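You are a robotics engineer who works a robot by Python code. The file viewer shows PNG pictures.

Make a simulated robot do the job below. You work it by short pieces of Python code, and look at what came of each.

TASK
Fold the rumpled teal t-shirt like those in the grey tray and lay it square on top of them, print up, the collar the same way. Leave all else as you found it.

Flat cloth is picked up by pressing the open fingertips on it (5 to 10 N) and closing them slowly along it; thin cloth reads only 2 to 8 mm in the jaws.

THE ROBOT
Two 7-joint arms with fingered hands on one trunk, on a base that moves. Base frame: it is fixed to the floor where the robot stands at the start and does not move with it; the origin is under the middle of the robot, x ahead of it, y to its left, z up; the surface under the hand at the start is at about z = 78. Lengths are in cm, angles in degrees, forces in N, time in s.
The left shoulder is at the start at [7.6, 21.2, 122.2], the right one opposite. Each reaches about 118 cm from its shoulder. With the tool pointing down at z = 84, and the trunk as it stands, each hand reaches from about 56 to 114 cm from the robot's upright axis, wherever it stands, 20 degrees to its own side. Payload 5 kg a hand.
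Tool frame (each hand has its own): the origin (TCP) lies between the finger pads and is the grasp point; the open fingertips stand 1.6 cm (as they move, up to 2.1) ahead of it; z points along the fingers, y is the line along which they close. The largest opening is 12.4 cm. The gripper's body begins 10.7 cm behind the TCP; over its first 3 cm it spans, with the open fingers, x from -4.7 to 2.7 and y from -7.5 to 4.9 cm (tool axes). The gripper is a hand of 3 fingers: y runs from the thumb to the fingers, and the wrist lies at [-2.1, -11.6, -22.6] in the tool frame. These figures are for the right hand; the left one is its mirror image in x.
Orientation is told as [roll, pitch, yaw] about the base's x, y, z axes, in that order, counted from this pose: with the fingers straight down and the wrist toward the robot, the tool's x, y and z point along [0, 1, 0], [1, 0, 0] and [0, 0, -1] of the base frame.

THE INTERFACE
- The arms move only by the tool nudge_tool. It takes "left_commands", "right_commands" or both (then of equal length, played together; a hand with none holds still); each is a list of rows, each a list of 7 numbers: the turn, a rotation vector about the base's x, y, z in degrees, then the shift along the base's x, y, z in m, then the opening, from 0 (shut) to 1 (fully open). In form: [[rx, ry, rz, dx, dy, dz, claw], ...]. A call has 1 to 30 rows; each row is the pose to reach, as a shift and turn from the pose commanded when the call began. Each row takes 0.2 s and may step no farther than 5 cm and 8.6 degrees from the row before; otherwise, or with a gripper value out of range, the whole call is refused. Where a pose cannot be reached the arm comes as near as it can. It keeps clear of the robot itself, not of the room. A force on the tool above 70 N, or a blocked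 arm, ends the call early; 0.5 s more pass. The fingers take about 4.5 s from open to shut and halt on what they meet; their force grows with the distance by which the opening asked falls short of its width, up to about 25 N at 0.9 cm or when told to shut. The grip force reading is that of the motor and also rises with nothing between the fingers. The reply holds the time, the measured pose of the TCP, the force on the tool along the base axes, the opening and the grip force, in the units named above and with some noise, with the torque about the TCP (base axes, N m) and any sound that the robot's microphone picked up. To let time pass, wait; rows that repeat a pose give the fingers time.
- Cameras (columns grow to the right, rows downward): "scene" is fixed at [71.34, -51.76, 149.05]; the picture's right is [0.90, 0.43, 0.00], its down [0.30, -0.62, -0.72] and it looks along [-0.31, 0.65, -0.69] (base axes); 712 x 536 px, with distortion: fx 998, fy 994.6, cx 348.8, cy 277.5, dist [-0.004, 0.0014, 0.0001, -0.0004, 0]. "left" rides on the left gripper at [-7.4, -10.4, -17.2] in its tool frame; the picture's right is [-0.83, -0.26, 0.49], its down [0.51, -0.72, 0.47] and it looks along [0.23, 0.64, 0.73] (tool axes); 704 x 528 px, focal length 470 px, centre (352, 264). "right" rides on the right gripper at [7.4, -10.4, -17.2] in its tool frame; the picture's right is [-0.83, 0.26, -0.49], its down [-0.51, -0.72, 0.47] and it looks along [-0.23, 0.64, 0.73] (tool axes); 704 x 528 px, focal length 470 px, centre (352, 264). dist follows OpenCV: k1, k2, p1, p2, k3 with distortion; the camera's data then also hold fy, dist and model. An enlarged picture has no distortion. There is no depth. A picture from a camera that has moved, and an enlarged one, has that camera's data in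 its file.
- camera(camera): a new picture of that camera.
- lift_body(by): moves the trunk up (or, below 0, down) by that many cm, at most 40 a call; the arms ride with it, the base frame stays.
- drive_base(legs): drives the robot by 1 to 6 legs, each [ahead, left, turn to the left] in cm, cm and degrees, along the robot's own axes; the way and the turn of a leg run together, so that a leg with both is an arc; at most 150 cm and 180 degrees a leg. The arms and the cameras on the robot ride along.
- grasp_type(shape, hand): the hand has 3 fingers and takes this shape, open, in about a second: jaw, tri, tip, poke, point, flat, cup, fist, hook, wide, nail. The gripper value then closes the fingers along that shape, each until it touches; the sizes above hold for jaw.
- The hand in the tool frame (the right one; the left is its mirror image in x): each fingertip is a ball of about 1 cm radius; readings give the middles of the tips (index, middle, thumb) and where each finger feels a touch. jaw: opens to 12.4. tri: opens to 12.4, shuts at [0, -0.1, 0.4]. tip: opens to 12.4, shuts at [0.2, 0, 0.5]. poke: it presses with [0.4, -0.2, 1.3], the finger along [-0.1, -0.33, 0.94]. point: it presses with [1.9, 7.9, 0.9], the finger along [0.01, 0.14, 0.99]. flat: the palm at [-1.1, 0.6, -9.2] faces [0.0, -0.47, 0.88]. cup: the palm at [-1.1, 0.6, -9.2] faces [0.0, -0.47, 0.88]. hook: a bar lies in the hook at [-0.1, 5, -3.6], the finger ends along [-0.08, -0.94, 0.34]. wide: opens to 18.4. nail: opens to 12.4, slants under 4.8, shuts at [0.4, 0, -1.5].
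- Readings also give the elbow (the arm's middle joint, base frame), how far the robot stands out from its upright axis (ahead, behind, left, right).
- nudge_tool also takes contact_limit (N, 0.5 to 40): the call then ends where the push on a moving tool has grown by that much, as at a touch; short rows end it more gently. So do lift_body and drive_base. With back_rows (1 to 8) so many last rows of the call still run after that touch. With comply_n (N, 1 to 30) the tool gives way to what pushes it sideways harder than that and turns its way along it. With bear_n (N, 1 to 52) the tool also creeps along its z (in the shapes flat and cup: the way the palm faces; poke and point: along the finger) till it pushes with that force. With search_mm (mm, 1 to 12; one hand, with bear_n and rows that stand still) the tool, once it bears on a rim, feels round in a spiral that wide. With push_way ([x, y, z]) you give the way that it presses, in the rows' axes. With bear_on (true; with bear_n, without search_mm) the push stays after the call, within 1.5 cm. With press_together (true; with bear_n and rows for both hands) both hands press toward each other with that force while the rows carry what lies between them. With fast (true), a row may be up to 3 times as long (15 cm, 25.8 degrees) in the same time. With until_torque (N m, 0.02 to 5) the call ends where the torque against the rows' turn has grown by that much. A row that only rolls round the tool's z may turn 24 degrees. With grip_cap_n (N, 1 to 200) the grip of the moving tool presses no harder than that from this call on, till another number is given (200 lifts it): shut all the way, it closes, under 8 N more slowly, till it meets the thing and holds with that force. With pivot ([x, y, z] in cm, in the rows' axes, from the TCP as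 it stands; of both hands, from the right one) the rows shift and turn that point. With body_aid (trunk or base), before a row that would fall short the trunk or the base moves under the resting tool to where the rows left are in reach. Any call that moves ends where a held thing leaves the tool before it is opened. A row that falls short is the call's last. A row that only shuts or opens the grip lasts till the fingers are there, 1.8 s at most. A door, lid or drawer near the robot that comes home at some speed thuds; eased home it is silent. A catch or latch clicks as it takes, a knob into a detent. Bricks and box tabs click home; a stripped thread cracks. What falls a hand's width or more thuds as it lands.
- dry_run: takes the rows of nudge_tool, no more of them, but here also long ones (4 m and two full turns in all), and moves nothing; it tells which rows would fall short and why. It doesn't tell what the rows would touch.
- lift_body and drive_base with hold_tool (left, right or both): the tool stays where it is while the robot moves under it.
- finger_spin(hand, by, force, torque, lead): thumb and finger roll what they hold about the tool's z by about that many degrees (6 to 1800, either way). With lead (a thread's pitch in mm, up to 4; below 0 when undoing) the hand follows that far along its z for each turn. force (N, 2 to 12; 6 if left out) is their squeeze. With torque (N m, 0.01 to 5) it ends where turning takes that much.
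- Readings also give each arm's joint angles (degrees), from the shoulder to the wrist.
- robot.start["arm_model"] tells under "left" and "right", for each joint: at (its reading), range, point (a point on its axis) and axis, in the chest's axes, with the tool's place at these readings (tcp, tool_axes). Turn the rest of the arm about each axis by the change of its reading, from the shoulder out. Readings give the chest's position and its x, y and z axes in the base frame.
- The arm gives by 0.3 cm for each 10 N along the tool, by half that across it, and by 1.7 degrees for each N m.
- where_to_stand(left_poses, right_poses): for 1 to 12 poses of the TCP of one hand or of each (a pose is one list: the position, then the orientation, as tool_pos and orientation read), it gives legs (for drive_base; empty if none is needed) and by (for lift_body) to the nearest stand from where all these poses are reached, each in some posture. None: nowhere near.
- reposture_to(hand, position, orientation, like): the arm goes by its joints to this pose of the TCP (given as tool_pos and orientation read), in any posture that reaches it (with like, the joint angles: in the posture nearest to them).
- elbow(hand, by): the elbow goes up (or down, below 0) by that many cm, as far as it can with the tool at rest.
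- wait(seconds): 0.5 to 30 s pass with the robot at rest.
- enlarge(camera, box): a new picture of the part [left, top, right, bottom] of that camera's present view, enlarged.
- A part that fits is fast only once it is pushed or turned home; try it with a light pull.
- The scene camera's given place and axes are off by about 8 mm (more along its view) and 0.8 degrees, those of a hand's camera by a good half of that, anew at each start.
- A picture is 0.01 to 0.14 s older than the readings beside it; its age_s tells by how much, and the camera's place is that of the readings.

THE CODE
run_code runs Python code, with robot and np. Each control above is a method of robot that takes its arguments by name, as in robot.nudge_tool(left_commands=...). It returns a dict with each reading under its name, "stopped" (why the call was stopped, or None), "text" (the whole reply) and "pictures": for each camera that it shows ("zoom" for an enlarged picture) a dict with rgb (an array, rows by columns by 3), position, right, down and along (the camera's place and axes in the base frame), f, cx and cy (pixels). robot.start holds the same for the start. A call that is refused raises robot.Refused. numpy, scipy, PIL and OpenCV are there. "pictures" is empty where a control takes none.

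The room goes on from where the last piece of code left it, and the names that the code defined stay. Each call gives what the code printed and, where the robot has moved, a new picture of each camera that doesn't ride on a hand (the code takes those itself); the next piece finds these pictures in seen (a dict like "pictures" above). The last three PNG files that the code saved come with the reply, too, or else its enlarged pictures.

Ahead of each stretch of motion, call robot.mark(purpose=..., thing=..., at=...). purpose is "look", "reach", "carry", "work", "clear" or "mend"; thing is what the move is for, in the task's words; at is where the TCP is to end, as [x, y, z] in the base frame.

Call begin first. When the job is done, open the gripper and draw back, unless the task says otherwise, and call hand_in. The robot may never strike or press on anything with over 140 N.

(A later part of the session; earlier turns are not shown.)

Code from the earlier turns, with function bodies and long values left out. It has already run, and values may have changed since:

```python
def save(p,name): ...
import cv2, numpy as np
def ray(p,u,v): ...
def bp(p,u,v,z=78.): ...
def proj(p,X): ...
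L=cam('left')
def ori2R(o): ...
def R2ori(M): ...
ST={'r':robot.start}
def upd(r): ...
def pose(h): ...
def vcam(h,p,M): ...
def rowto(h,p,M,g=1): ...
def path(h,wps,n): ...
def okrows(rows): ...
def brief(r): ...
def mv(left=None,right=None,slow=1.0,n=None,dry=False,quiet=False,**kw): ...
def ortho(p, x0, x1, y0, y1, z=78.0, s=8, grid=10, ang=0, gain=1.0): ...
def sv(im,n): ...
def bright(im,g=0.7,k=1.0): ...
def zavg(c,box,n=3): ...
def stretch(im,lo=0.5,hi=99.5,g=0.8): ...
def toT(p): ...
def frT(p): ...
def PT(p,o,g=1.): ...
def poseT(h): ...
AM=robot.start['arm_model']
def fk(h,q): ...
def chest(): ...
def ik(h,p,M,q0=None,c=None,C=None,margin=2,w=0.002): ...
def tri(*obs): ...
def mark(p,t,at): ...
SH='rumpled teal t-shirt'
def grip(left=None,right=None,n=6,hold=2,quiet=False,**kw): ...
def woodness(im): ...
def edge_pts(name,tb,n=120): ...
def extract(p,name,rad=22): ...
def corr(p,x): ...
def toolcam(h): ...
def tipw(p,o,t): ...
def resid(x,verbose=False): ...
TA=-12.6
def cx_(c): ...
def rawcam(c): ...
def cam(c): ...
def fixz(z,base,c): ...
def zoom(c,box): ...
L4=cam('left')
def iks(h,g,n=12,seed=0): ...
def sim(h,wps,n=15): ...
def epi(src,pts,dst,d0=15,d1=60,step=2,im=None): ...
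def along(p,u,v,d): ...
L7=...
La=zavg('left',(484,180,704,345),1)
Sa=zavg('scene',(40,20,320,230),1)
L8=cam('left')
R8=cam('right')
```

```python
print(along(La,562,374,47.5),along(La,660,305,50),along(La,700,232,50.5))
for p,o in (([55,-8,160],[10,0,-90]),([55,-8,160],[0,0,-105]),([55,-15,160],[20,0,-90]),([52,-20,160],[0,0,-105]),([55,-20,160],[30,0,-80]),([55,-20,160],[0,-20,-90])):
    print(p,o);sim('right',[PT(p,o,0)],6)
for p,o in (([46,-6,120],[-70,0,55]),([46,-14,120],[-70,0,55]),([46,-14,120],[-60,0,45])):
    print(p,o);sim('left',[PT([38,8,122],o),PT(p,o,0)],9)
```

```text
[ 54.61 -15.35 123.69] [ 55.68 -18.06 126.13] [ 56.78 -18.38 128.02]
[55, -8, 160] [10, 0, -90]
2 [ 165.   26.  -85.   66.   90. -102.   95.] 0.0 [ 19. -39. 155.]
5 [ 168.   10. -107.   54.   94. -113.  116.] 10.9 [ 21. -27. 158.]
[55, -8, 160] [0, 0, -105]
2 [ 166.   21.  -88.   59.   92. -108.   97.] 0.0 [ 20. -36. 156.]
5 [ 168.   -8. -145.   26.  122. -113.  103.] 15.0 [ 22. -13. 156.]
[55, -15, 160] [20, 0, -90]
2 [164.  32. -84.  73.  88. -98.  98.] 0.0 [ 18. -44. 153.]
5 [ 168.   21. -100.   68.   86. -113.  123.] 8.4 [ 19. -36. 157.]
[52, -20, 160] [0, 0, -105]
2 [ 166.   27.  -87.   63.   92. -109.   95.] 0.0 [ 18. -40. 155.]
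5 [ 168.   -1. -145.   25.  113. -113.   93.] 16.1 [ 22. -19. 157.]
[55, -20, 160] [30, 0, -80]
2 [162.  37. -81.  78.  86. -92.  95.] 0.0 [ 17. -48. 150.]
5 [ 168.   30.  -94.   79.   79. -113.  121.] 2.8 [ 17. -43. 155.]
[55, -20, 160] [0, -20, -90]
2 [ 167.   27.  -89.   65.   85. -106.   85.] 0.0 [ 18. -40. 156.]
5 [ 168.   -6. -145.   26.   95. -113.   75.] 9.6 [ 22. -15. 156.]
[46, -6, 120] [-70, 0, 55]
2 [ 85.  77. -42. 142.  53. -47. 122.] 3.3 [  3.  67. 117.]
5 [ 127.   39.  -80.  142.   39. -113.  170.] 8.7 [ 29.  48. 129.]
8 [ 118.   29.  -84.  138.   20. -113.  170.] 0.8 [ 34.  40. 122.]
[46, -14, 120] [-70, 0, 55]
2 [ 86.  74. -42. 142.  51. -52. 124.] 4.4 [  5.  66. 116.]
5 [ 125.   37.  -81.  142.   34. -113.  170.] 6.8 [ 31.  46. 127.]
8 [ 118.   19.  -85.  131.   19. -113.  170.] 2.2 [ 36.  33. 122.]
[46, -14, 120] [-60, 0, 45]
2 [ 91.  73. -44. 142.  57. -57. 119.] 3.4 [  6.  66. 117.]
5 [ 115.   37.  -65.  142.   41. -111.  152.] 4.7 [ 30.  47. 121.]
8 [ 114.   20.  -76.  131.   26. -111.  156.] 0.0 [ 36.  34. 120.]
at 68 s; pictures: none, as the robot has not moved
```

```python
def best(h,g,seeds):
    lo,hi=np.array(AM[h]['range']).T
    for m in (25,15,8,2):
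        for q0 in seeds:
            q,e,pts=ik(h,g[0],g[1],np.array(q0,float),margin=m)
            if e<0.1: return m,q.round().tolist(),toT(pts[3]).round().tolist()
    return None
sr=[ST['r']['right_joint angles'],[110,30,-40,90,40,-80,120]]
for p in ([62,-15,160],[70,-15,160],[70,0,160]):
    for o in ([60,0,-90],[85,0,-90],[85,0,-110],[110,0,-100]):
        print('R',p,o,best('right',PT(p,o),sr))
sl=[ST['r']['left_joint angles'],[70,30,-30,120,20,-70,120]]
for p in ([62,-10,118],[62,5,118]):
    for o in ([-70,0,55],[-80,0,70],[-80,0,85]):
        print('L',p,o,best('left',PT(p,o),sl))
```

```text
R [62, -15, 160] [60, 0, -90] (2, [160.0, 26.0, -88.0, 85.0, 55.0, -113.0, 147.0], [22.0, -39.0, 152.0])
R [62, -15, 160] [85, 0, -90] (8, [110.0, -2.0, -21.0, 99.0, -38.0, -107.0, 103.0], [37.0, -19.0, 118.0])
R [62, -15, 160] [85, 0, -110] (8, [111.0, -10.0, -20.0, 87.0, -64.0, -107.0, 104.0], [36.0, -12.0, 119.0])
R [62, -15, 160] [110, 0, -100] (15, [108.0, 9.0, -38.0, 99.0, -47.0, -100.0, 131.0], [36.0, -27.0, 116.0])
R [70, -15, 160] [60, 0, -90] (8, [157.0, 21.0, -91.0, 72.0, 52.0, -105.0, 143.0], [25.0, -35.0, 151.0])
R [70, -15, 160] [85, 0, -90] (15, [112.0, -0.0, -23.0, 87.0, -34.0, -100.0, 111.0], [37.0, -20.0, 120.0])
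R [70, -15, 160] [85, 0, -110] (8, [116.0, -5.0, -28.0, 74.0, -51.0, -107.0, 118.0], [37.0, -17.0, 124.0])
R [70, -15, 160] [110, 0, -100] (25, [107.0, 4.0, -33.0, 87.0, -51.0, -90.0, 136.0], [36.0, -23.0, 116.0])
R [70, 0, 160] [60, 0, -90] (8, [160.0, 5.0, -96.0, 60.0, 58.0, -105.0, 147.0], [25.0, -22.0, 154.0])
R [70, 0, 160] [85, 0, -90] (8, [150.0, 10.0, -88.0, 77.0, 30.0, -107.0, 164.0], [29.0, -27.0, 148.0])
R [70, 0, 160] [85, 0, -110] (2, [124.0, -14.0, -38.0, 58.0, -46.0, -113.0, 129.0], [35.0, -8.0, 130.0])
R [70, 0, 160] [110, 0, -100] (15, [116.0, -4.0, -47.0, 74.0, -48.0, -100.0, 145.0], [37.0, -16.0, 123.0])
L [62, -10, 118] [-70, 0, 55] (15, [93.0, 18.0, -61.0, 115.0, -2.0, -99.0, 142.0], [33.0, 33.0, 104.0])
L [62, -10, 118] [-80, 0, 70] (15, [77.0, 3.0, -50.0, 111.0, -35.0, -100.0, 133.0], [27.0, 20.0, 92.0])
L [62, -10, 118] [-80, 0, 85] (8, [76.0, -6.0, -49.0, 102.0, -52.0, -107.0, 132.0], [26.0, 13.0, 92.0])
L [62, 5, 118] [-70, 0, 55] (15, [86.0, 34.0, -51.0, 124.0, 5.0, -91.0, 137.0], [26.0, 45.0, 102.0])
L [62, 5, 118] [-80, 0, 70] (15, [80.0, 25.0, -50.0, 122.0, -19.0, -100.0, 141.0], [27.0, 38.0, 96.0])
L [62, 5, 118] [-80, 0, 85] (15, [69.0, 4.0, -37.0, 116.0, -48.0, -100.0, 124.0], [23.0, 21.0, 88.0])
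at 68 s; pictures: none, as the robot has not moved
```

```python
for pr_,or_ in (([70,-6,163],[65,0,-95]),([72,-8,162],[70,0,-100]),([72,-8,162],[80,0,-105])):
    print(pr_,or_);mv(right=PT(pr_,or_,0),left=PT([56,6,121],[-75,0,72],0.6),dry=True)
print()
mv(left=[PT([56,6,121],[-75,0,72],0.6),PT([70,0,120],[-75,0,72],0.6)],dry=True)
```

```text
[70, -6, 163] [65, 0, -95]
16 every row is in reach
left fingertips at the last pose, as now bent (base frame): [[59.6, -1.7, 121.7], [59.0, -1.4, 119.3], [53.1, -11.7, 120.9]]
right fingertips at the last pose, as now bent (base frame): [[67.3, -22.6, 163.6], [66.3, -21.8, 161.5], [67.2, -20.6, 163.0]]
[72, -8, 162] [70, 0, -100]
17 every row is in reach
left fingertips at the last pose, as now bent (base frame): [[59.6, -1.7, 121.7], [59.0, -1.4, 119.3], [53.1, -11.7, 120.9]]
right fingertips at the last pose, as now bent (base frame): [[68.7, -25.0, 162.6], [67.9, -24.2, 160.4], [68.8, -23.0, 162.0]]
[72, -8, 162] [80, 0, -105]
18 every row is in reach
left fingertips at the last pose, as now bent (base frame): [[59.6, -1.7, 121.7], [59.0, -1.4, 119.3], [53.1, -11.7, 120.9]]
right fingertips at the last pose, as now bent (base frame): [[68.4, -25.0, 162.7], [68.1, -24.3, 160.4], [68.9, -23.1, 162.0]]

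17 every row is in reach
left fingertips at the last pose, as now bent (base frame): [[71.9, -10.6, 120.7], [71.4, -10.3, 118.3], [65.5, -20.6, 119.9]]
at 68 s; pictures: scene
```

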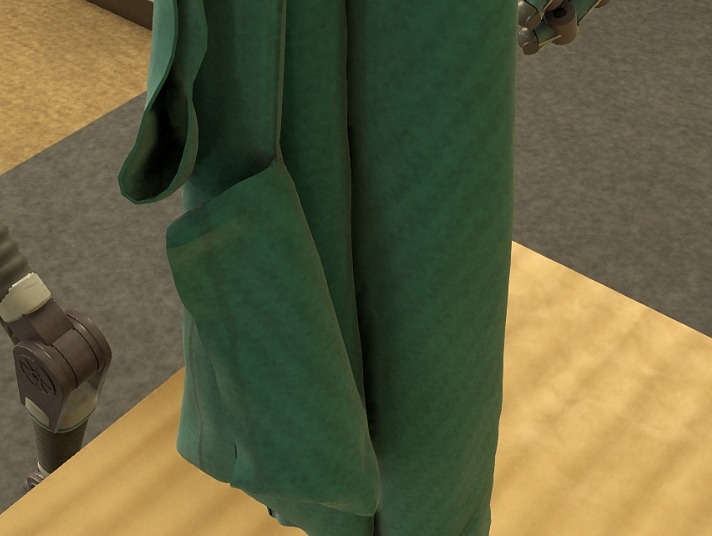

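```python
mark('reach',SH,[54,4,121])
r=mv(right=PT([72,-8,162],[68,0,-100],0),left=PT([54,4,121],[-75,0,70],0.6),n=22)
r=upd(robot.wait(seconds=1.5))
L9=cam('left');sv(bright(L9['rgb']),'a.png');S9=cam('scene')
```

```text
t 73.2 stopped None
  left [53.57, -7.95, 121.03] [-75.1, -0.2, 57.3] F [0.3, 0.5, 0.1] w 7.54 gf 0.0 q [83.7, 22.4, -50.7, 131.6, -16.3, -115.1, 134.2] el [35.8, 29.1, 98.21]
  right [68.43, -23.51, 162.04] [67.8, 0.1, -112.6] F [-2.0, -1.7, -3.2] w 0.43 gf 24.7 q [156.0, 7.7, -92.1, 59.1, 43.7, -109.4, 149.8] el [21.0, -29.9, 151.19]
   left joints allow a turn about the tool's z of: [190.0, -40.0] | right joints allow a turn about the tool's z of: [40.0, -140.0] | trunk travel left (down, up): [-41.7, 14.7] | robot x, y, heading: [-17.58, 4.26, -13.4] | chest position: [-12.03, 2.85, 123.16]
at 75 s; pictures: scene, a.png
```

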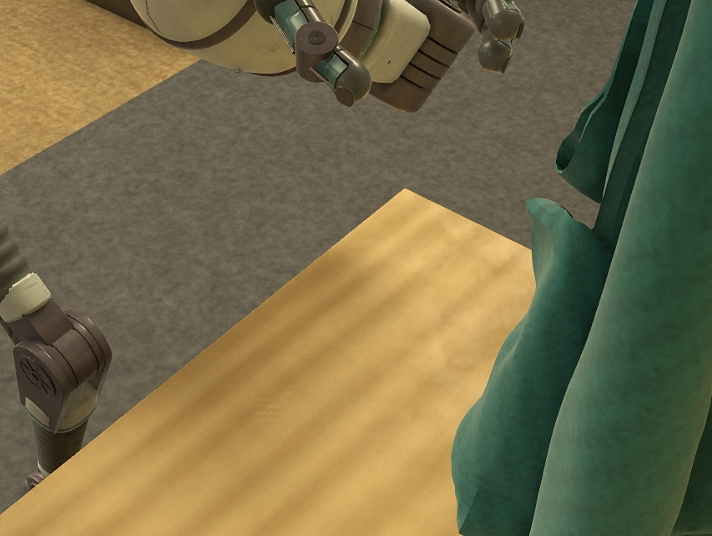

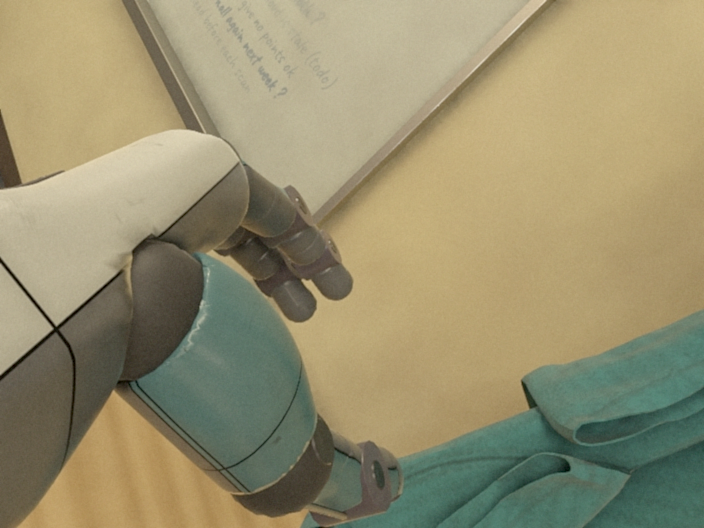

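```python
La=zavg('left',(484,345,704,510),1);Sa=zavg('scene',(490,60,700,218),1)
sv(stretch(La['rgb']),'a.png')
print(tri((L9,574,436),(S9,558,168)))
sv(epi(La,[(290,292),(125,105),(480,230),(690,165)],Sa,28,50,1),'b.png')
```

```text
(array([ 66.62,  -4.37, 124.39]), [0.12, 0.12])
at 75 s; pictures: a.png, b.png
```

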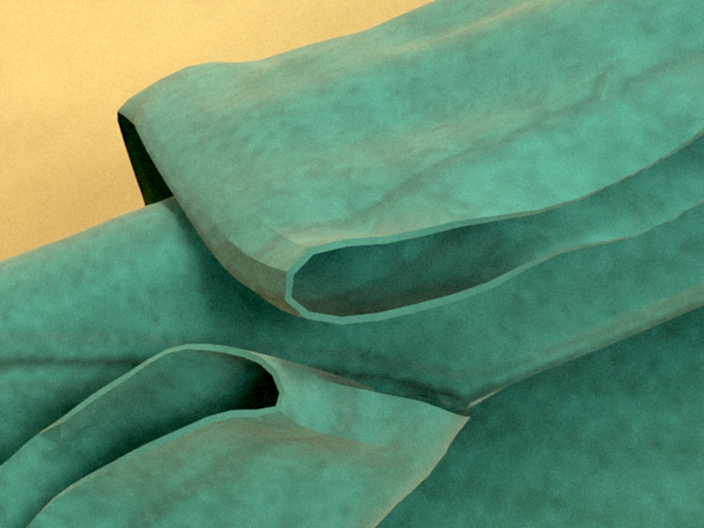

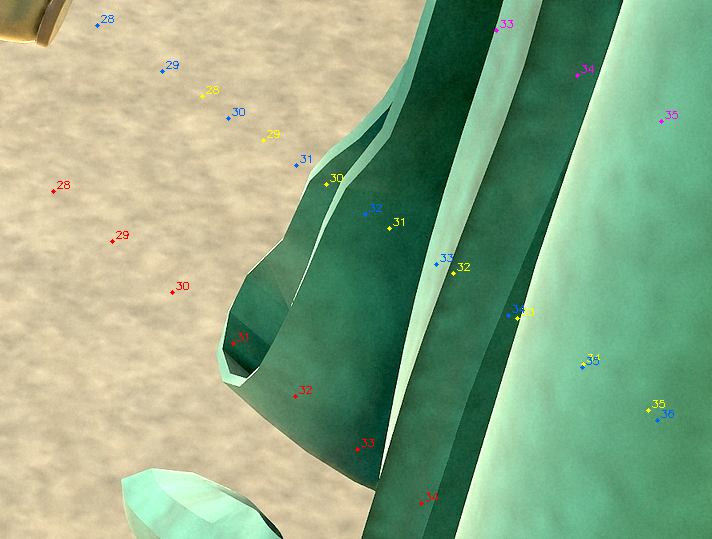

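```python
print('U2',tri((La,470,412),(S9,597,229)),'cuff',tri((La,278,400),(S9,528,202)))
for d in (36,38,40): print(along(La,125,105,d))
print(along(La,480,230,31.2),along(La,690,165,32),along(La,480,280,32))
for o in ([-75,0,80],[-80,0,88]):
    mv(left=[PT([60,-2,126],o,0.5),PT([69,-3.2,126.3],o,0.45)],dry=True)
```

```text
U2 (array([ 70.02,  -7.78, 125.04]), [0.05, 0.05]) cuff (array([ 66.19,  -5.74, 123.24]), [0.12, 0.12])
[ 71.31  -0.13 122.59]
[ 73.22  -0.09 122.01]
[ 75.14  -0.04 121.43]
[ 67.34  -4.91 127.65] [ 68.44  -5.63 130.81] [ 67.94  -5.67 127.02]
6 every row is in reach
left fingertips at the last pose, as now bent (base frame): [[69.1, -14.1, 126.9], [68.5, -13.8, 124.7], [65.1, -22.8, 126.2]]
6 every row is in reach
left fingertips at the last pose, as now bent (base frame): [[68.4, -13.7, 127.0], [68.0, -13.6, 124.7], [65.8, -23.0, 126.2]]
at 75 s; pictures: scene
```

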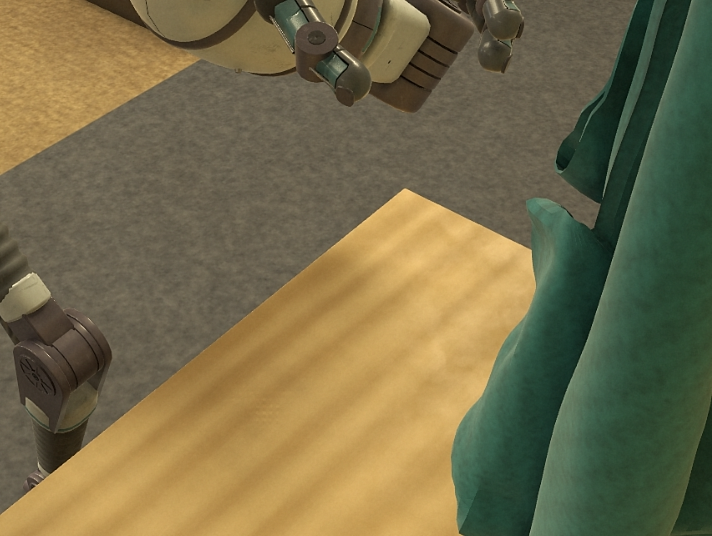

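```python
o=[-80,0,82];g=np.array([68.4,-4.0,126.8])
mark('reach',SH,g)
r=mv(left=[PT(g-7*ori2R(o)[:,2]+[0,0,-1],o,0.45),PT(g,o,0.44)],n=9)
sv(bright(cam('left')['rgb']),'a.png')
Sa=zavg('scene',(490,60,700,218),1);sv(stretch(Sa['rgb']),'b.png')
```

```text
t 77.0 stopped None
  left [65.82, -18.81, 126.81] [-80.0, 0.0, 69.3] F [0.5, -0.1, 0.4] w 5.42 gf 0.1 q [89.6, 3.3, -47.3, 100.6, -33.0, -106.9, 133.8] el [36.6, 12.9, 101.2]
  right [68.47, -23.53, 162.01] [67.8, 0.1, -112.5] F [-2.0, -1.5, -3.2] w 0.43 gf 24.9 q [155.9, 7.7, -92.1, 59.0, 43.7, -109.3, 149.8] el [21.0, -29.9, 151.19]
   left joints allow a turn about the tool's z of: [200.0, -80.0] | trunk travel left (down, up): [-41.7, 14.7] | robot x, y, heading: [-17.58, 4.26, -13.4] | chest position: [-12.02, 2.85, 123.16]
at 77 s; pictures: scene, a.png, b.png
```

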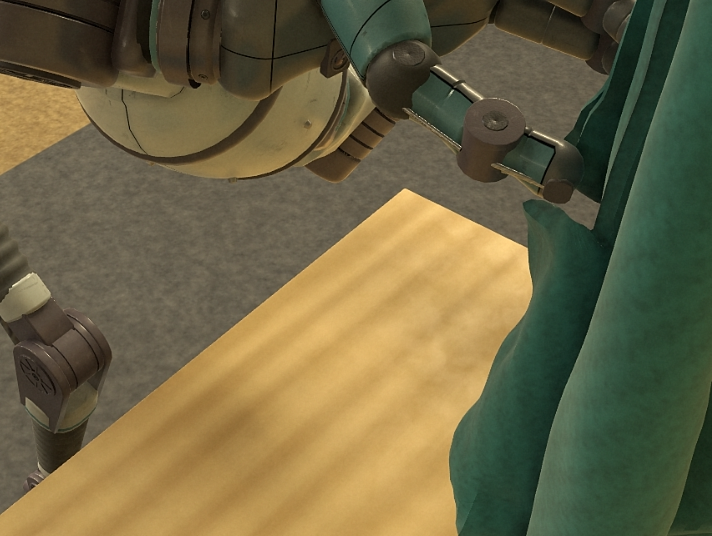

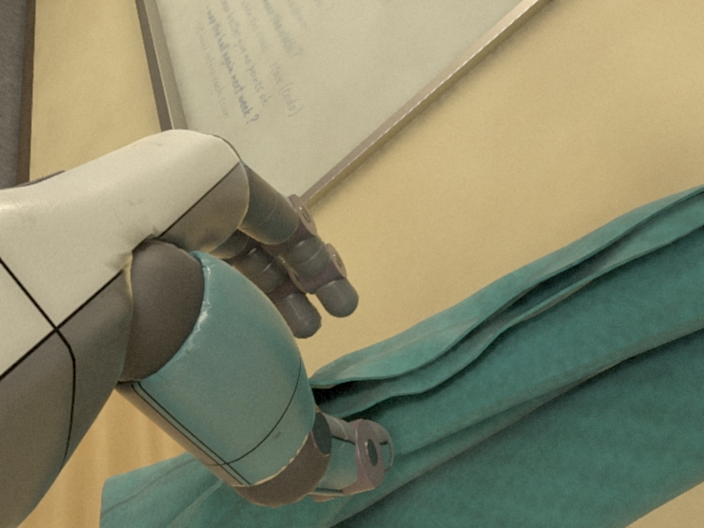

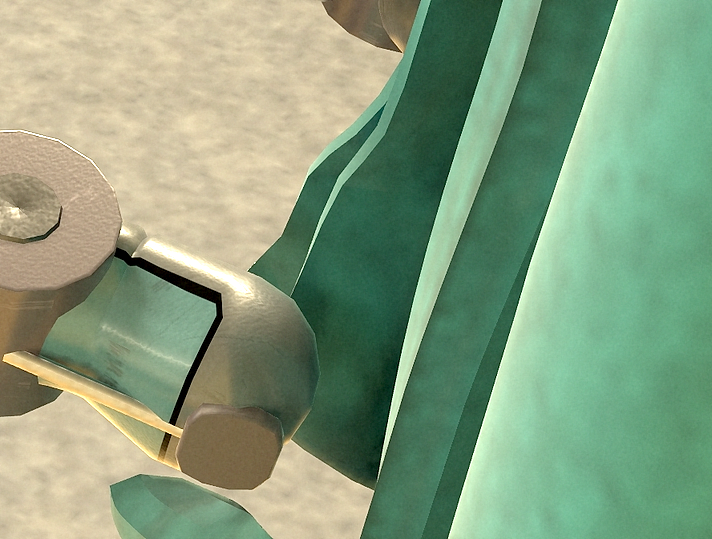

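```python
g=np.array([69.3,-3.6,126.8])
r=mv(left=PT(g,o,0.3),n=3,quiet=True)
r=grip(left=0,n=3,hold=2);print(r['left_fingertips'])
sv(bright(cam('left')['rgb']),'a.png')
```

```text
t 81.2 stopped None
  left [66.88, -18.62, 126.74] [-80.0, 0.0, 69.3] F [0.1, 0.3, 0.4] w 0.58 gf 24.6 q [89.7, 3.4, -46.8, 99.5, -32.7, -105.5, 134.0] el [36.7, 12.99, 101.19]
  right [68.48, -23.54, 162.01] [67.7, 0.1, -112.5] F [-2.0, -1.5, -3.2] w 0.43 gf 25.1 q [155.9, 7.7, -92.1, 59.0, 43.7, -109.3, 149.8] el [21.0, -29.9, 151.19]
   left_mean force: [0.34, 0.43, 0.4] | right_mean force: [-1.96, -1.53, -3.23] | left joints allow a turn about the tool's z of: [200.0, -80.0] | trunk travel left (down, up): [-41.7, 14.7] | robot x, y, heading: [-17.58, 4.26, -13.4] | chest position: [-12.01, 2.85, 123.16]
[[-0.99, 1.16, 0.5], [1.5, 0.93, 0.18], [-0.09, -0.79, 0.16]]
at 81 s; pictures: scene, a.png
```

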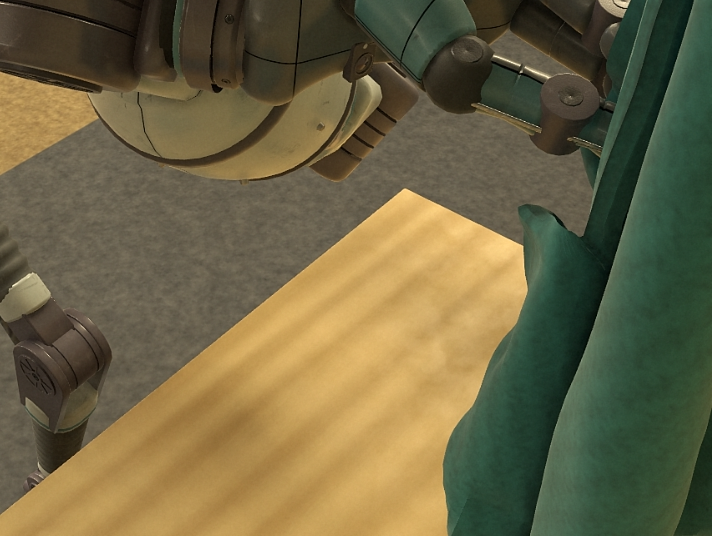

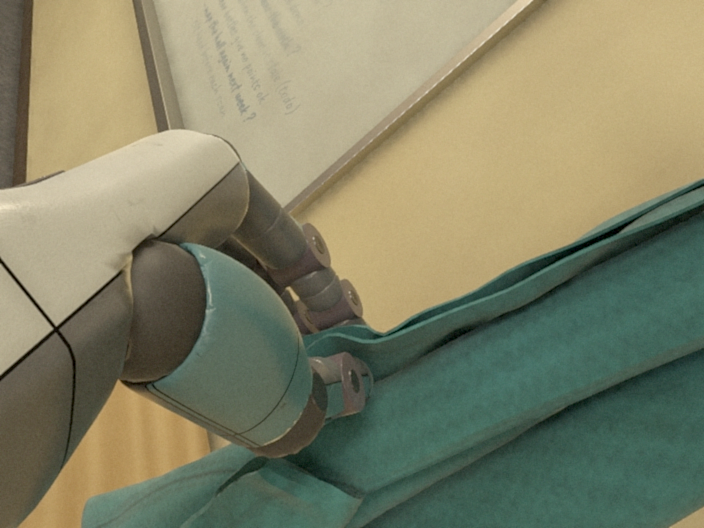

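```python
sc=S9['position']
for nm,p in(('L4',L4),('L7',L7),('L8',L8),('L',L)): print(nm,proj(p,sc),proj(p,sc+[0,0,-40]))
def dist(wl,wr,n):
    a=np.array(path('left',wl,n))[:,3:6]*100+pose('left')[0];b=np.array(path('right',wr,n))[:,3:6]*100+pose('right')[0]
    return np.linalg.norm(a-b,axis=1).round(1)
wl=[PT([68,8,138],[-65,0,45],0),PT([72,19,156],[-45,-15,0],0)]
wr=[PT([72,-13,162],[60,0,-55],0),PT([72,-19,156],[45,-15,0],0)]
print(dist(wl,wr,22));mv(left=wl,right=wr,n=22,dry=True)
for h,s_ in(('left',1),('right',-1)):
    print(best(h,PT([96,21*s_,148],[-35*s_,-35,0]),[[120,40,-50,80,80,-70,70]]))
```

```text
L4 [542.15 297.13] [377.28 431.84]
L7 [863.32 160.49] [609.23 348.48]
L8 [781.12  15.92] [526.15 250.52]
L [-200.53 1372.95] [ 20495.34 -18031.53]
[35.6 35.3 34.9 34.4 33.8 33.2 32.7 32.4 32.2 32.2 32.2 32.2 32.4 32.7 33.2 33.9 34.9 35.8 36.7 37.4 37.9 38. ]
22 every row is in reach
left fingertips at the last pose, as now bent (base frame): [[75.2, 1.8, 156.5], [75.7, 3.5, 155.0], [73.7, 2.9, 155.7]]
right fingertips at the last pose, as now bent (base frame): [[67.5, -33.6, 156.6], [67.0, -35.4, 154.9], [65.7, -34.1, 155.8]]
None
None
at 82 s; pictures: scene
```

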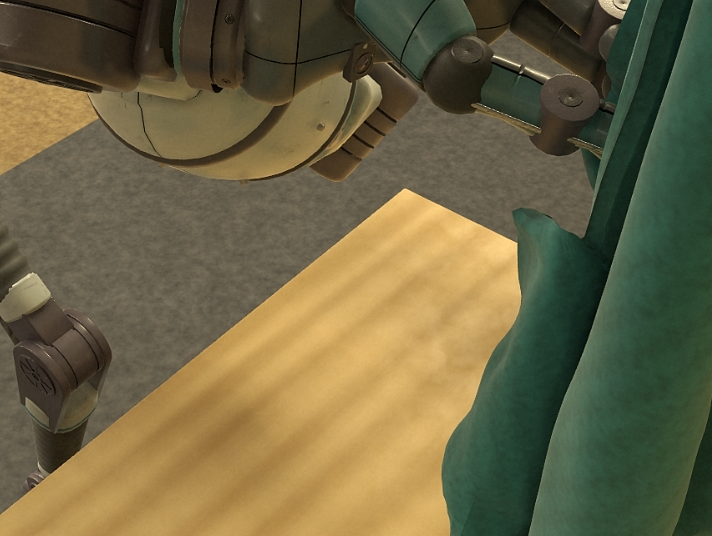

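```python
mark('work',SH,[72,19,156])
r=mv(left=wl,right=wr,n=22)
r=upd(robot.wait(seconds=1.0));print(r['left_mean force'],r['right_mean force'])
L10=cam('left');R10=cam('right');sv(bright(np.hstack([L10['rgb'],R10['rgb']])),'a.png')
```

```text
t 87.0 stopped None
  left [74.39, 2.79, 156.04] [-45.2, -14.9, -12.1] F [0.8, -0.7, -0.7] w 0.36 gf 25.1 q [123.0, 22.5, -16.5, 63.2, 60.6, -89.0, 35.6] el [41.78, 29.41, 128.9]
  right [66.17, -34.24, 156.03] [45.4, -15.3, -12.9] F [-0.5, 1.1, -0.5] w 0.46 gf 25.3 q [139.3, 36.9, -64.2, 61.3, 98.8, -64.7, 38.5] el [14.5, -52.29, 137.78]
   left joints allow a turn about the tool's z of: [70.0, -80.0] | right joints allow a turn about the tool's z of: [80.0, -70.0] | trunk travel left (down, up): [-41.7, 14.7] | robot x, y, heading: [-17.58, 4.26, -13.4] | chest position: [-11.98, 2.83, 123.04]
[0.74, -0.51, -0.76] [-0.45, 1.09, -0.61]
at 88 s; pictures: scene, a.png
```

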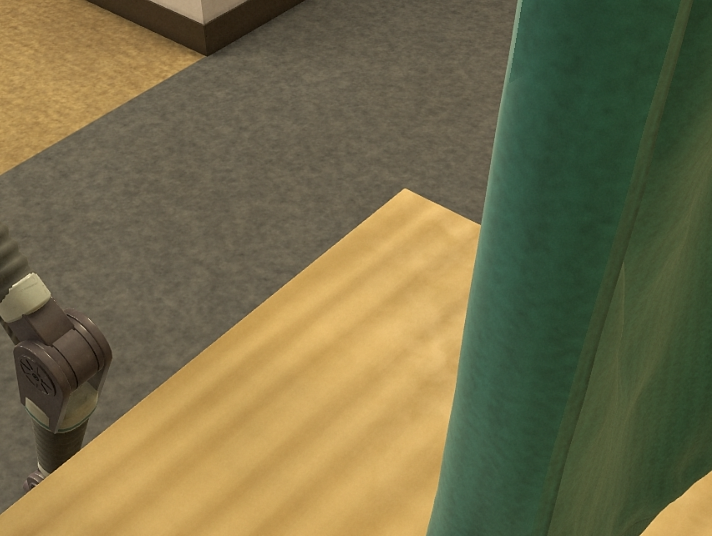

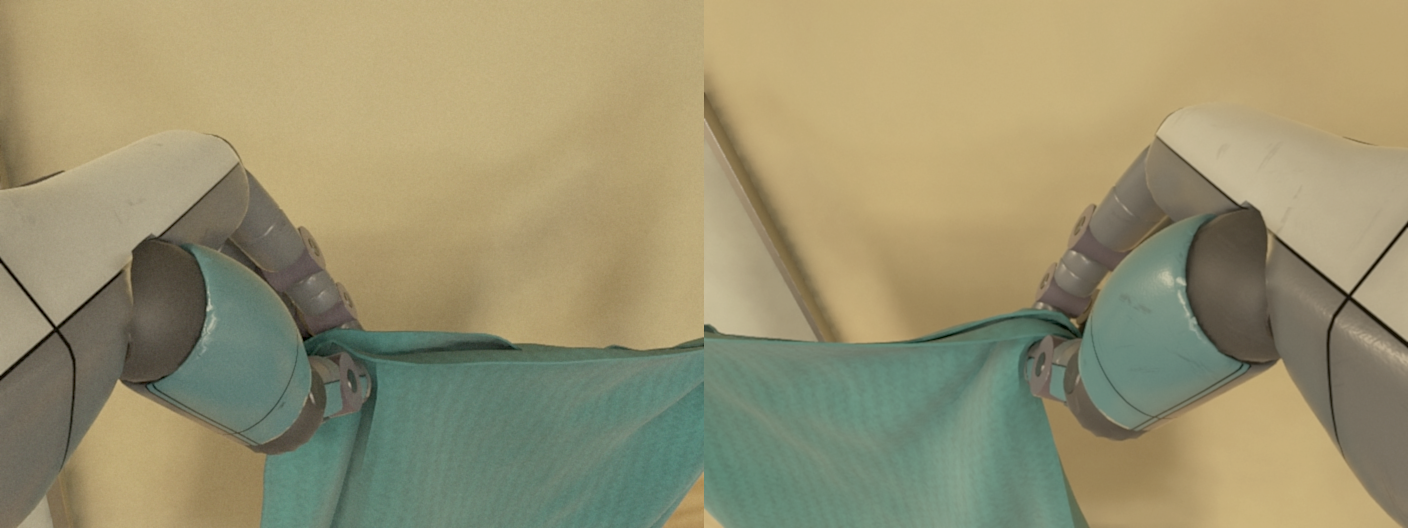

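```python
def onX(p,u,v,X):
    o=toT(p['position']);d=toT(ray(p,u,v));return o+d*(X-o[0])/d[0]
for uv in((380,360),(450,365),(520,361),(600,357),(700,345)): print('L',onX(L10,*uv,72))
for uv in((320,338),(250,342),(180,347),(100,343),(20,337)): print('R',onX(R10,*uv,72))
for uv in((685,5),(620,260),(550,530),(712,470),(640,535)): print('S',onX(cam('scene'),*uv,73))
La=zavg('left',(404,290,704,515),1);Ra=zavg('right',(0,280,300,505),1);sv(stretch(np.hstack([La['rgb'],Ra['rgb']])),'a.png')
```

```text
L [ 72.    16.9  156.14]
L [ 72.    12.95 155.4 ]
L [ 72.    8.6 155.2]
L [ 72.     2.83 154.89]
L [ 72.    -5.44 155.05]
R [ 72.   -17.76 156.83]
R [ 72.   -14.03 156.24]
R [ 72.    -9.66 155.48]
R [ 72.    -4.08 155.19]
R [ 72.     2.43 155.02]
S [ 73.   -13.02 137.39]
S [ 73.   -13.1  129.03]
S [ 73.   -13.37 114.62]
S [73.   21.94 80.11]
S [73.    3.39 93.32]
at 90 s; pictures: a.png
```

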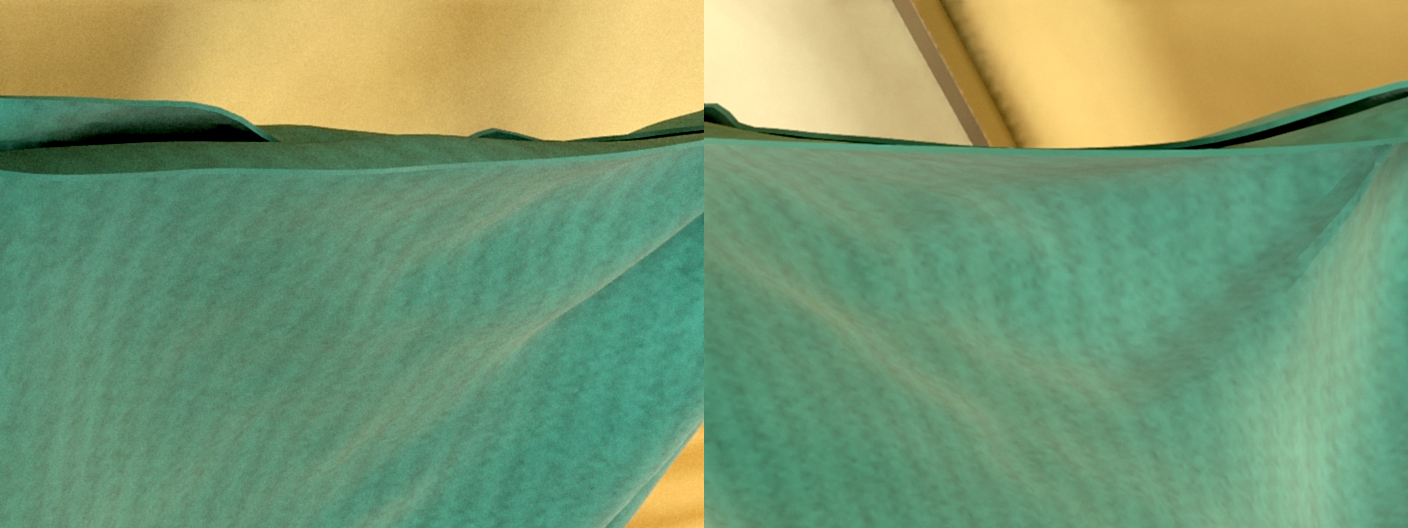

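```python
def both(X,z,half,roll,pitch,yaw=0,g=0,Yc=0):
    return PT([X,Yc+half,z],[-roll,pitch,-yaw],g),PT([X,Yc-half,z],[roll,pitch,yaw],g)
def two(seq): 
    ws=[both(*s) for s in seq];return [w[0] for w in ws],[w[1] for w in ws]
seq=[(96,153,19.8,25,-55),(96,143,19.8,25,-55),(66,114,19.8,25,-35),(40,87,19.8,25,-25),(33,81,19.8,25,-25)]
wl,wr=two(seq)
print(robot.dry_run(left_commands=[rowto('left',*w) for w in wl],right_commands=[rowto('right',*w) for w in wr])['text'])
sim('left',wl,21)
```

```text
every row is in reach
left fingertips at the last pose, as now bent (base frame): [[37.4, 11.1, 81.4], [37.9, 13.2, 80.5], [36.0, 12.2, 80.6]]
right fingertips at the last pose, as now bent (base frame): [[29.2, -25.9, 81.5], [28.6, -28.1, 80.5], [27.4, -26.4, 80.7]]
2 [127.  19. -19.  48.  56. -74.  21.] 0.0 [ 35.  35. 132.]
5 [124.  13. -19.  34.  56. -38. -12.] 0.0 [ 36.  30. 130.]
8 [ 97.  21. -18.  69.  45. -45.   8.] 0.0 [ 33.  37. 109.]
11 [ 70.  31. -11. 110.  39. -63.  28.] 0.0 [20. 45. 93.]
14 [ 39.  34.  -3. 130.  35. -61.  33.] 0.0 [ 1. 48. 84.]
17 [ 10.  32.   3. 139.  31. -48.  29.] 0.0 [-19.  47.  82.]
20 [ -0.  30.   4. 140.  29. -40.  26.] 0.0 [-26.  46.  84.]
at 90 s; pictures: scene
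```

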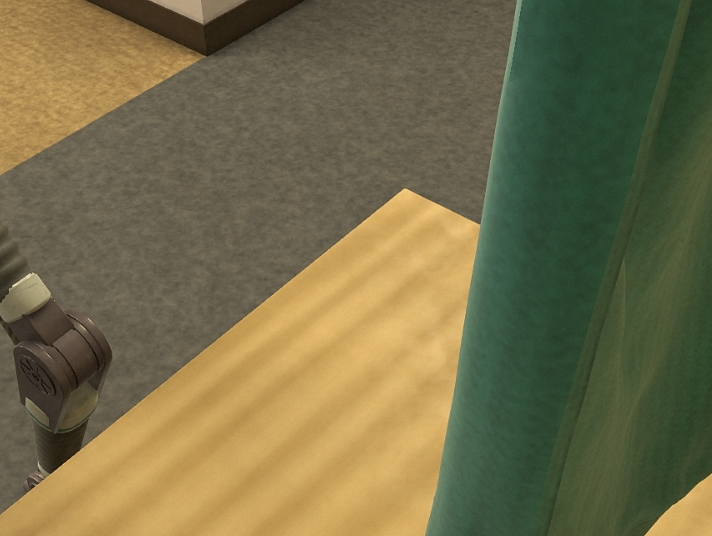

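```python
mark('work',SH,[62,19.8,111])
wl,wr=two([(96,154,19.8,25,-55)]);r=mv(left=wl,right=wr,n=12,quiet=True)
wl,wr=two([(96,144,19.8,25,-53),(80,128,19.8,25,-40),(62,111,19.8,25,-15)]);r=mv(left=wl,right=wr,n=22)
L11=cam('left');R11=cam('right');sv(bright(np.hstack([L11['rgb'],R11['rgb']])),'a.png')
```

```text
t 97.8 stopped None
  left [64.81, 5.88, 110.98] [-25.0, -15.2, -12.8] F [0.7, -0.6, -0.4] w 0.26 gf 24.8 q [71.2, 37.1, -14.9, 112.8, 48.3, -80.4, 39.5] el [29.33, 43.49, 96.01]
  right [56.19, -32.81, 111.01] [24.9, -14.9, -12.7] F [0.2, 0.8, -0.5] w 0.46 gf 24.6 q [108.3, 60.4, -71.1, 111.4, 61.1, -50.3, 62.1] el [0.79, -63.2, 118.49]
   left joints allow a turn about the tool's z of: [210.0, -130.0] | right joints allow a turn about the tool's z of: [130.0, -210.0] | trunk travel left (down, up): [-41.7, 14.7] | robot x, y, heading: [-17.58, 4.26, -13.4] | chest position: [-11.98, 2.84, 123.08]
at 98 s; pictures: scene, a.png
```

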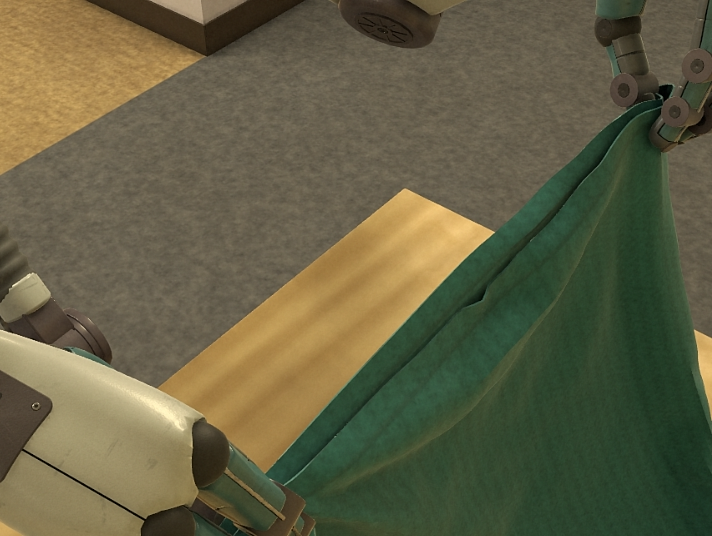

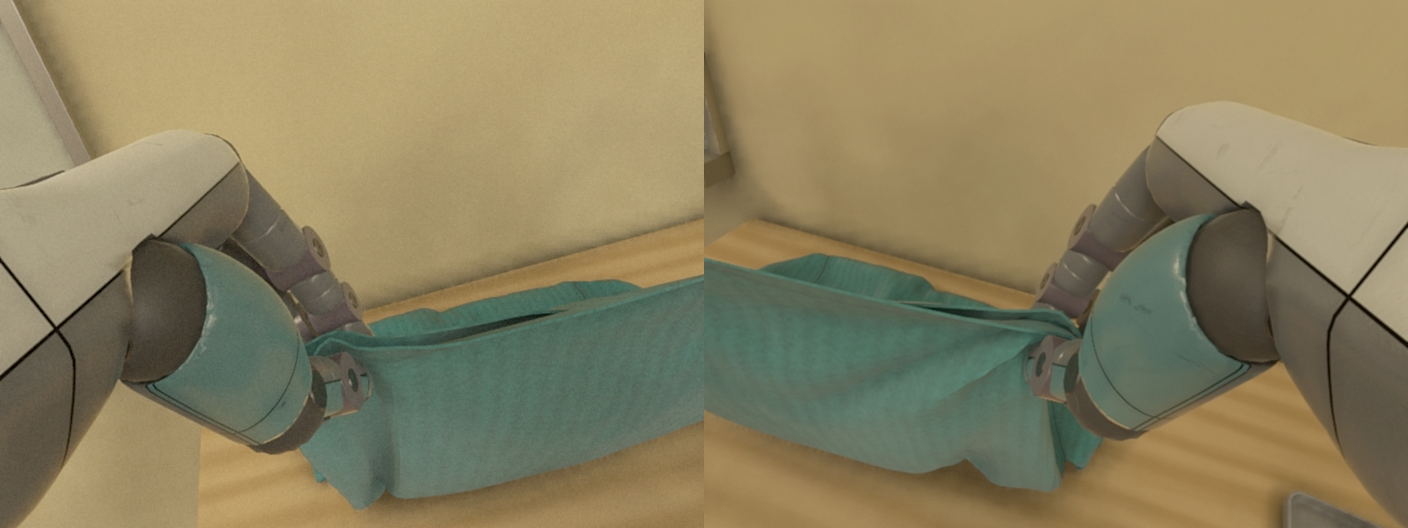

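```python
def bpT(p,u,v,z=78.3): return toT(bp(p,u,v,z))
for uv in((410,311),(500,295),(610,280),(637,287),(365,508),(500,485)): print('L',bpT(L11,*uv))
for uv in((55,271),(108,254),(200,272),(300,307),(350,490),(378,467)): print('R',bpT(R11,*uv))
mark('work',SH,[38,19.8,85.5])
wl,wr=two([(38,86,19.8,22,-15)]);r=mv(left=wl,right=wr,n=16)
L12=cam('left');R12=cam('right');sv(bright(np.hstack([L12['rgb'],R12['rgb']])),'a.png')
```

```text
L [100.88   6.4   78.3 ]
L [98.86 -7.49 78.3 ]
L [ 95.48 -23.58  78.3 ]
L [ 92.58 -25.79  78.3 ]
L [73.42 20.6  78.3 ]
L [71.42  6.62 78.3 ]
R [93.38 26.9  78.3 ]
R [100.06  23.11  78.3 ]
R [101.87   8.53  78.3 ]
R [100.36  -8.55  78.3 ]
R [ 74.91 -22.37  78.3 ]
R [ 78.45 -24.79  78.3 ]
t 101.8 stopped None
  left [41.38, 11.0, 86.05] [-22.0, -14.9, -12.5] F [0.7, -0.3, -0.5] w 0.26 gf 25.0 q [17.7, 42.0, -3.2, 139.9, 29.7, -60.6, 43.0] el [-0.8, 54.69, 86.5]
  right [32.78, -27.63, 86.06] [21.9, -15.1, -12.4] F [0.5, 0.5, -0.1] w 0.46 gf 25.3 q [77.4, 76.7, -79.1, 138.8, 8.8, -44.0, 95.8] el [-15.2, -65.31, 113.31]
   left joints allow a turn about the tool's z of: [240.0, -60.0] | right joints allow a turn about the tool's z of: [100.0, -40.0] | trunk travel left (down, up): [-41.7, 14.7] | robot x, y, heading: [-17.58, 4.26, -13.4] | chest position: [-12.02, 2.86, 123.17]
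at 102 s; pictures: scene, a.png
```

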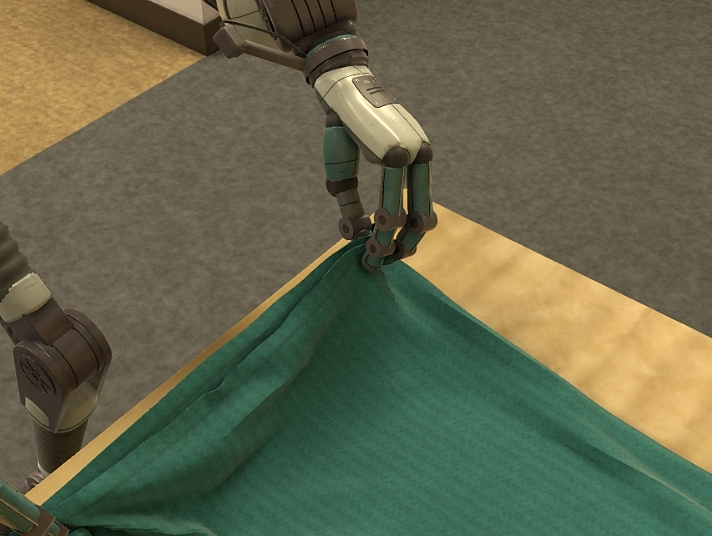

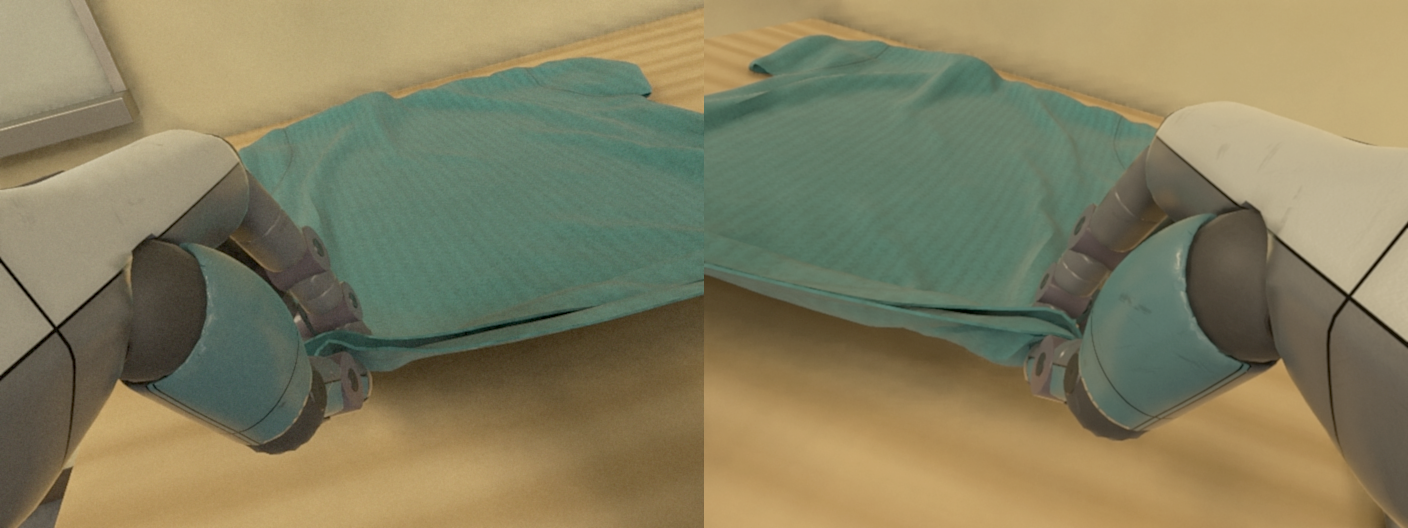

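```python
def oT(p,x0=25,x1=108,y0=-42,y1=42,z=78.6,s=8,grid=10): return ortho(p,x0,x1,y0,y1,z=z,s=s,grid=grid,ang=TA)
sv(bright(np.hstack([oT(L12),oT(R12)])),'a.png')
```

```text
at 102 s; pictures: a.png
```

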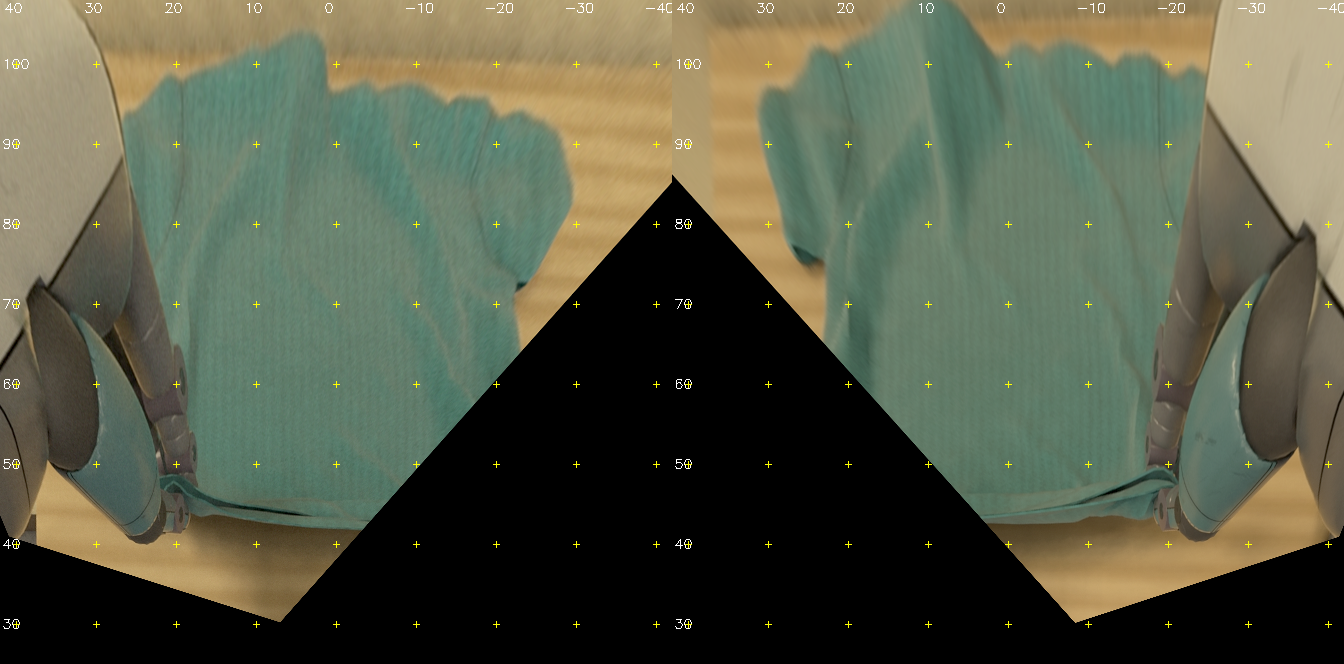

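```python
mark('work',SH,[33,20.2,80.8])
wl,wr=two([(35,82.5,20.1,20,-18),(32.8,80.8,20.2,20,-20)])
r=mv(left=wl,right=wr,n=8)
mark('clear',SH,[32,24,86])
r=grip(left=0.3,right=0.3,n=2,hold=1)
L13=cam('left');R13=cam('right');sv(bright(np.hstack([L13['rgb'],R13['rgb']])),'a.png')
```

```text
t 104.1 stopped None
  left [36.41, 12.55, 80.84] [-20.2, -19.8, -12.6] F [0.6, -0.3, -0.2] w 0.26 gf 24.7 q [2.6, 38.7, -1.1, 141.6, 19.0, -47.8, 40.1] el [-10.9, 55.11, 87.0]
  right [27.55, -26.89, 80.75] [20.0, -20.1, -12.4] F [0.3, 0.7, -0.4] w 0.46 gf 24.9 q [64.6, 77.8, -80.5, 140.7, -16.8, -46.2, 107.6] el [-18.0, -64.82, 111.51]
   left joints allow a turn about the tool's z of: [40.0, -10.0] | right joints allow a turn about the tool's z of: [20.0, -300.0] | trunk travel left (down, up): [-41.7, 14.7] | robot x, y, heading: [-17.58, 4.26, -13.4] | chest position: [-12.03, 2.85, 123.12]
t 106.2 stopped None
  left [36.43, 12.58, 80.84] [-20.1, -19.7, -12.6] F [0.6, -0.3, -0.4] w 3.65 gf 0.0 q [2.7, 38.7, -1.1, 141.6, 19.0, -47.9, 40.1] el [-10.9, 55.11, 87.0]
  right [27.61, -26.88, 80.9] [20.0, -20.1, -12.4] F [1.6, 0.0, 3.7] w 3.67 gf 0.0 q [64.8, 77.8, -80.5, 140.8, -16.5, -46.2, 107.4] el [-18.0, -64.89, 111.6]
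   left_mean force: [0.82, -0.27, -0.13] | right_mean force: [0.56, 0.4, 0.82] | right_touch: [-, -, [-0.75, -2.92, 1.49]] | left joints allow a turn about the tool's z of: [40.0, -10.0] | right joints allow a turn about the tool's z of: [20.0, -300.0] | trunk travel left (down, up): [-41.7, 14.7] | robot x, y, heading: [-17.58, 4.26, -13.4] | chest position: [-12.02, 2.85, 123.13]
at 106 s; pictures: scene, a.png
```

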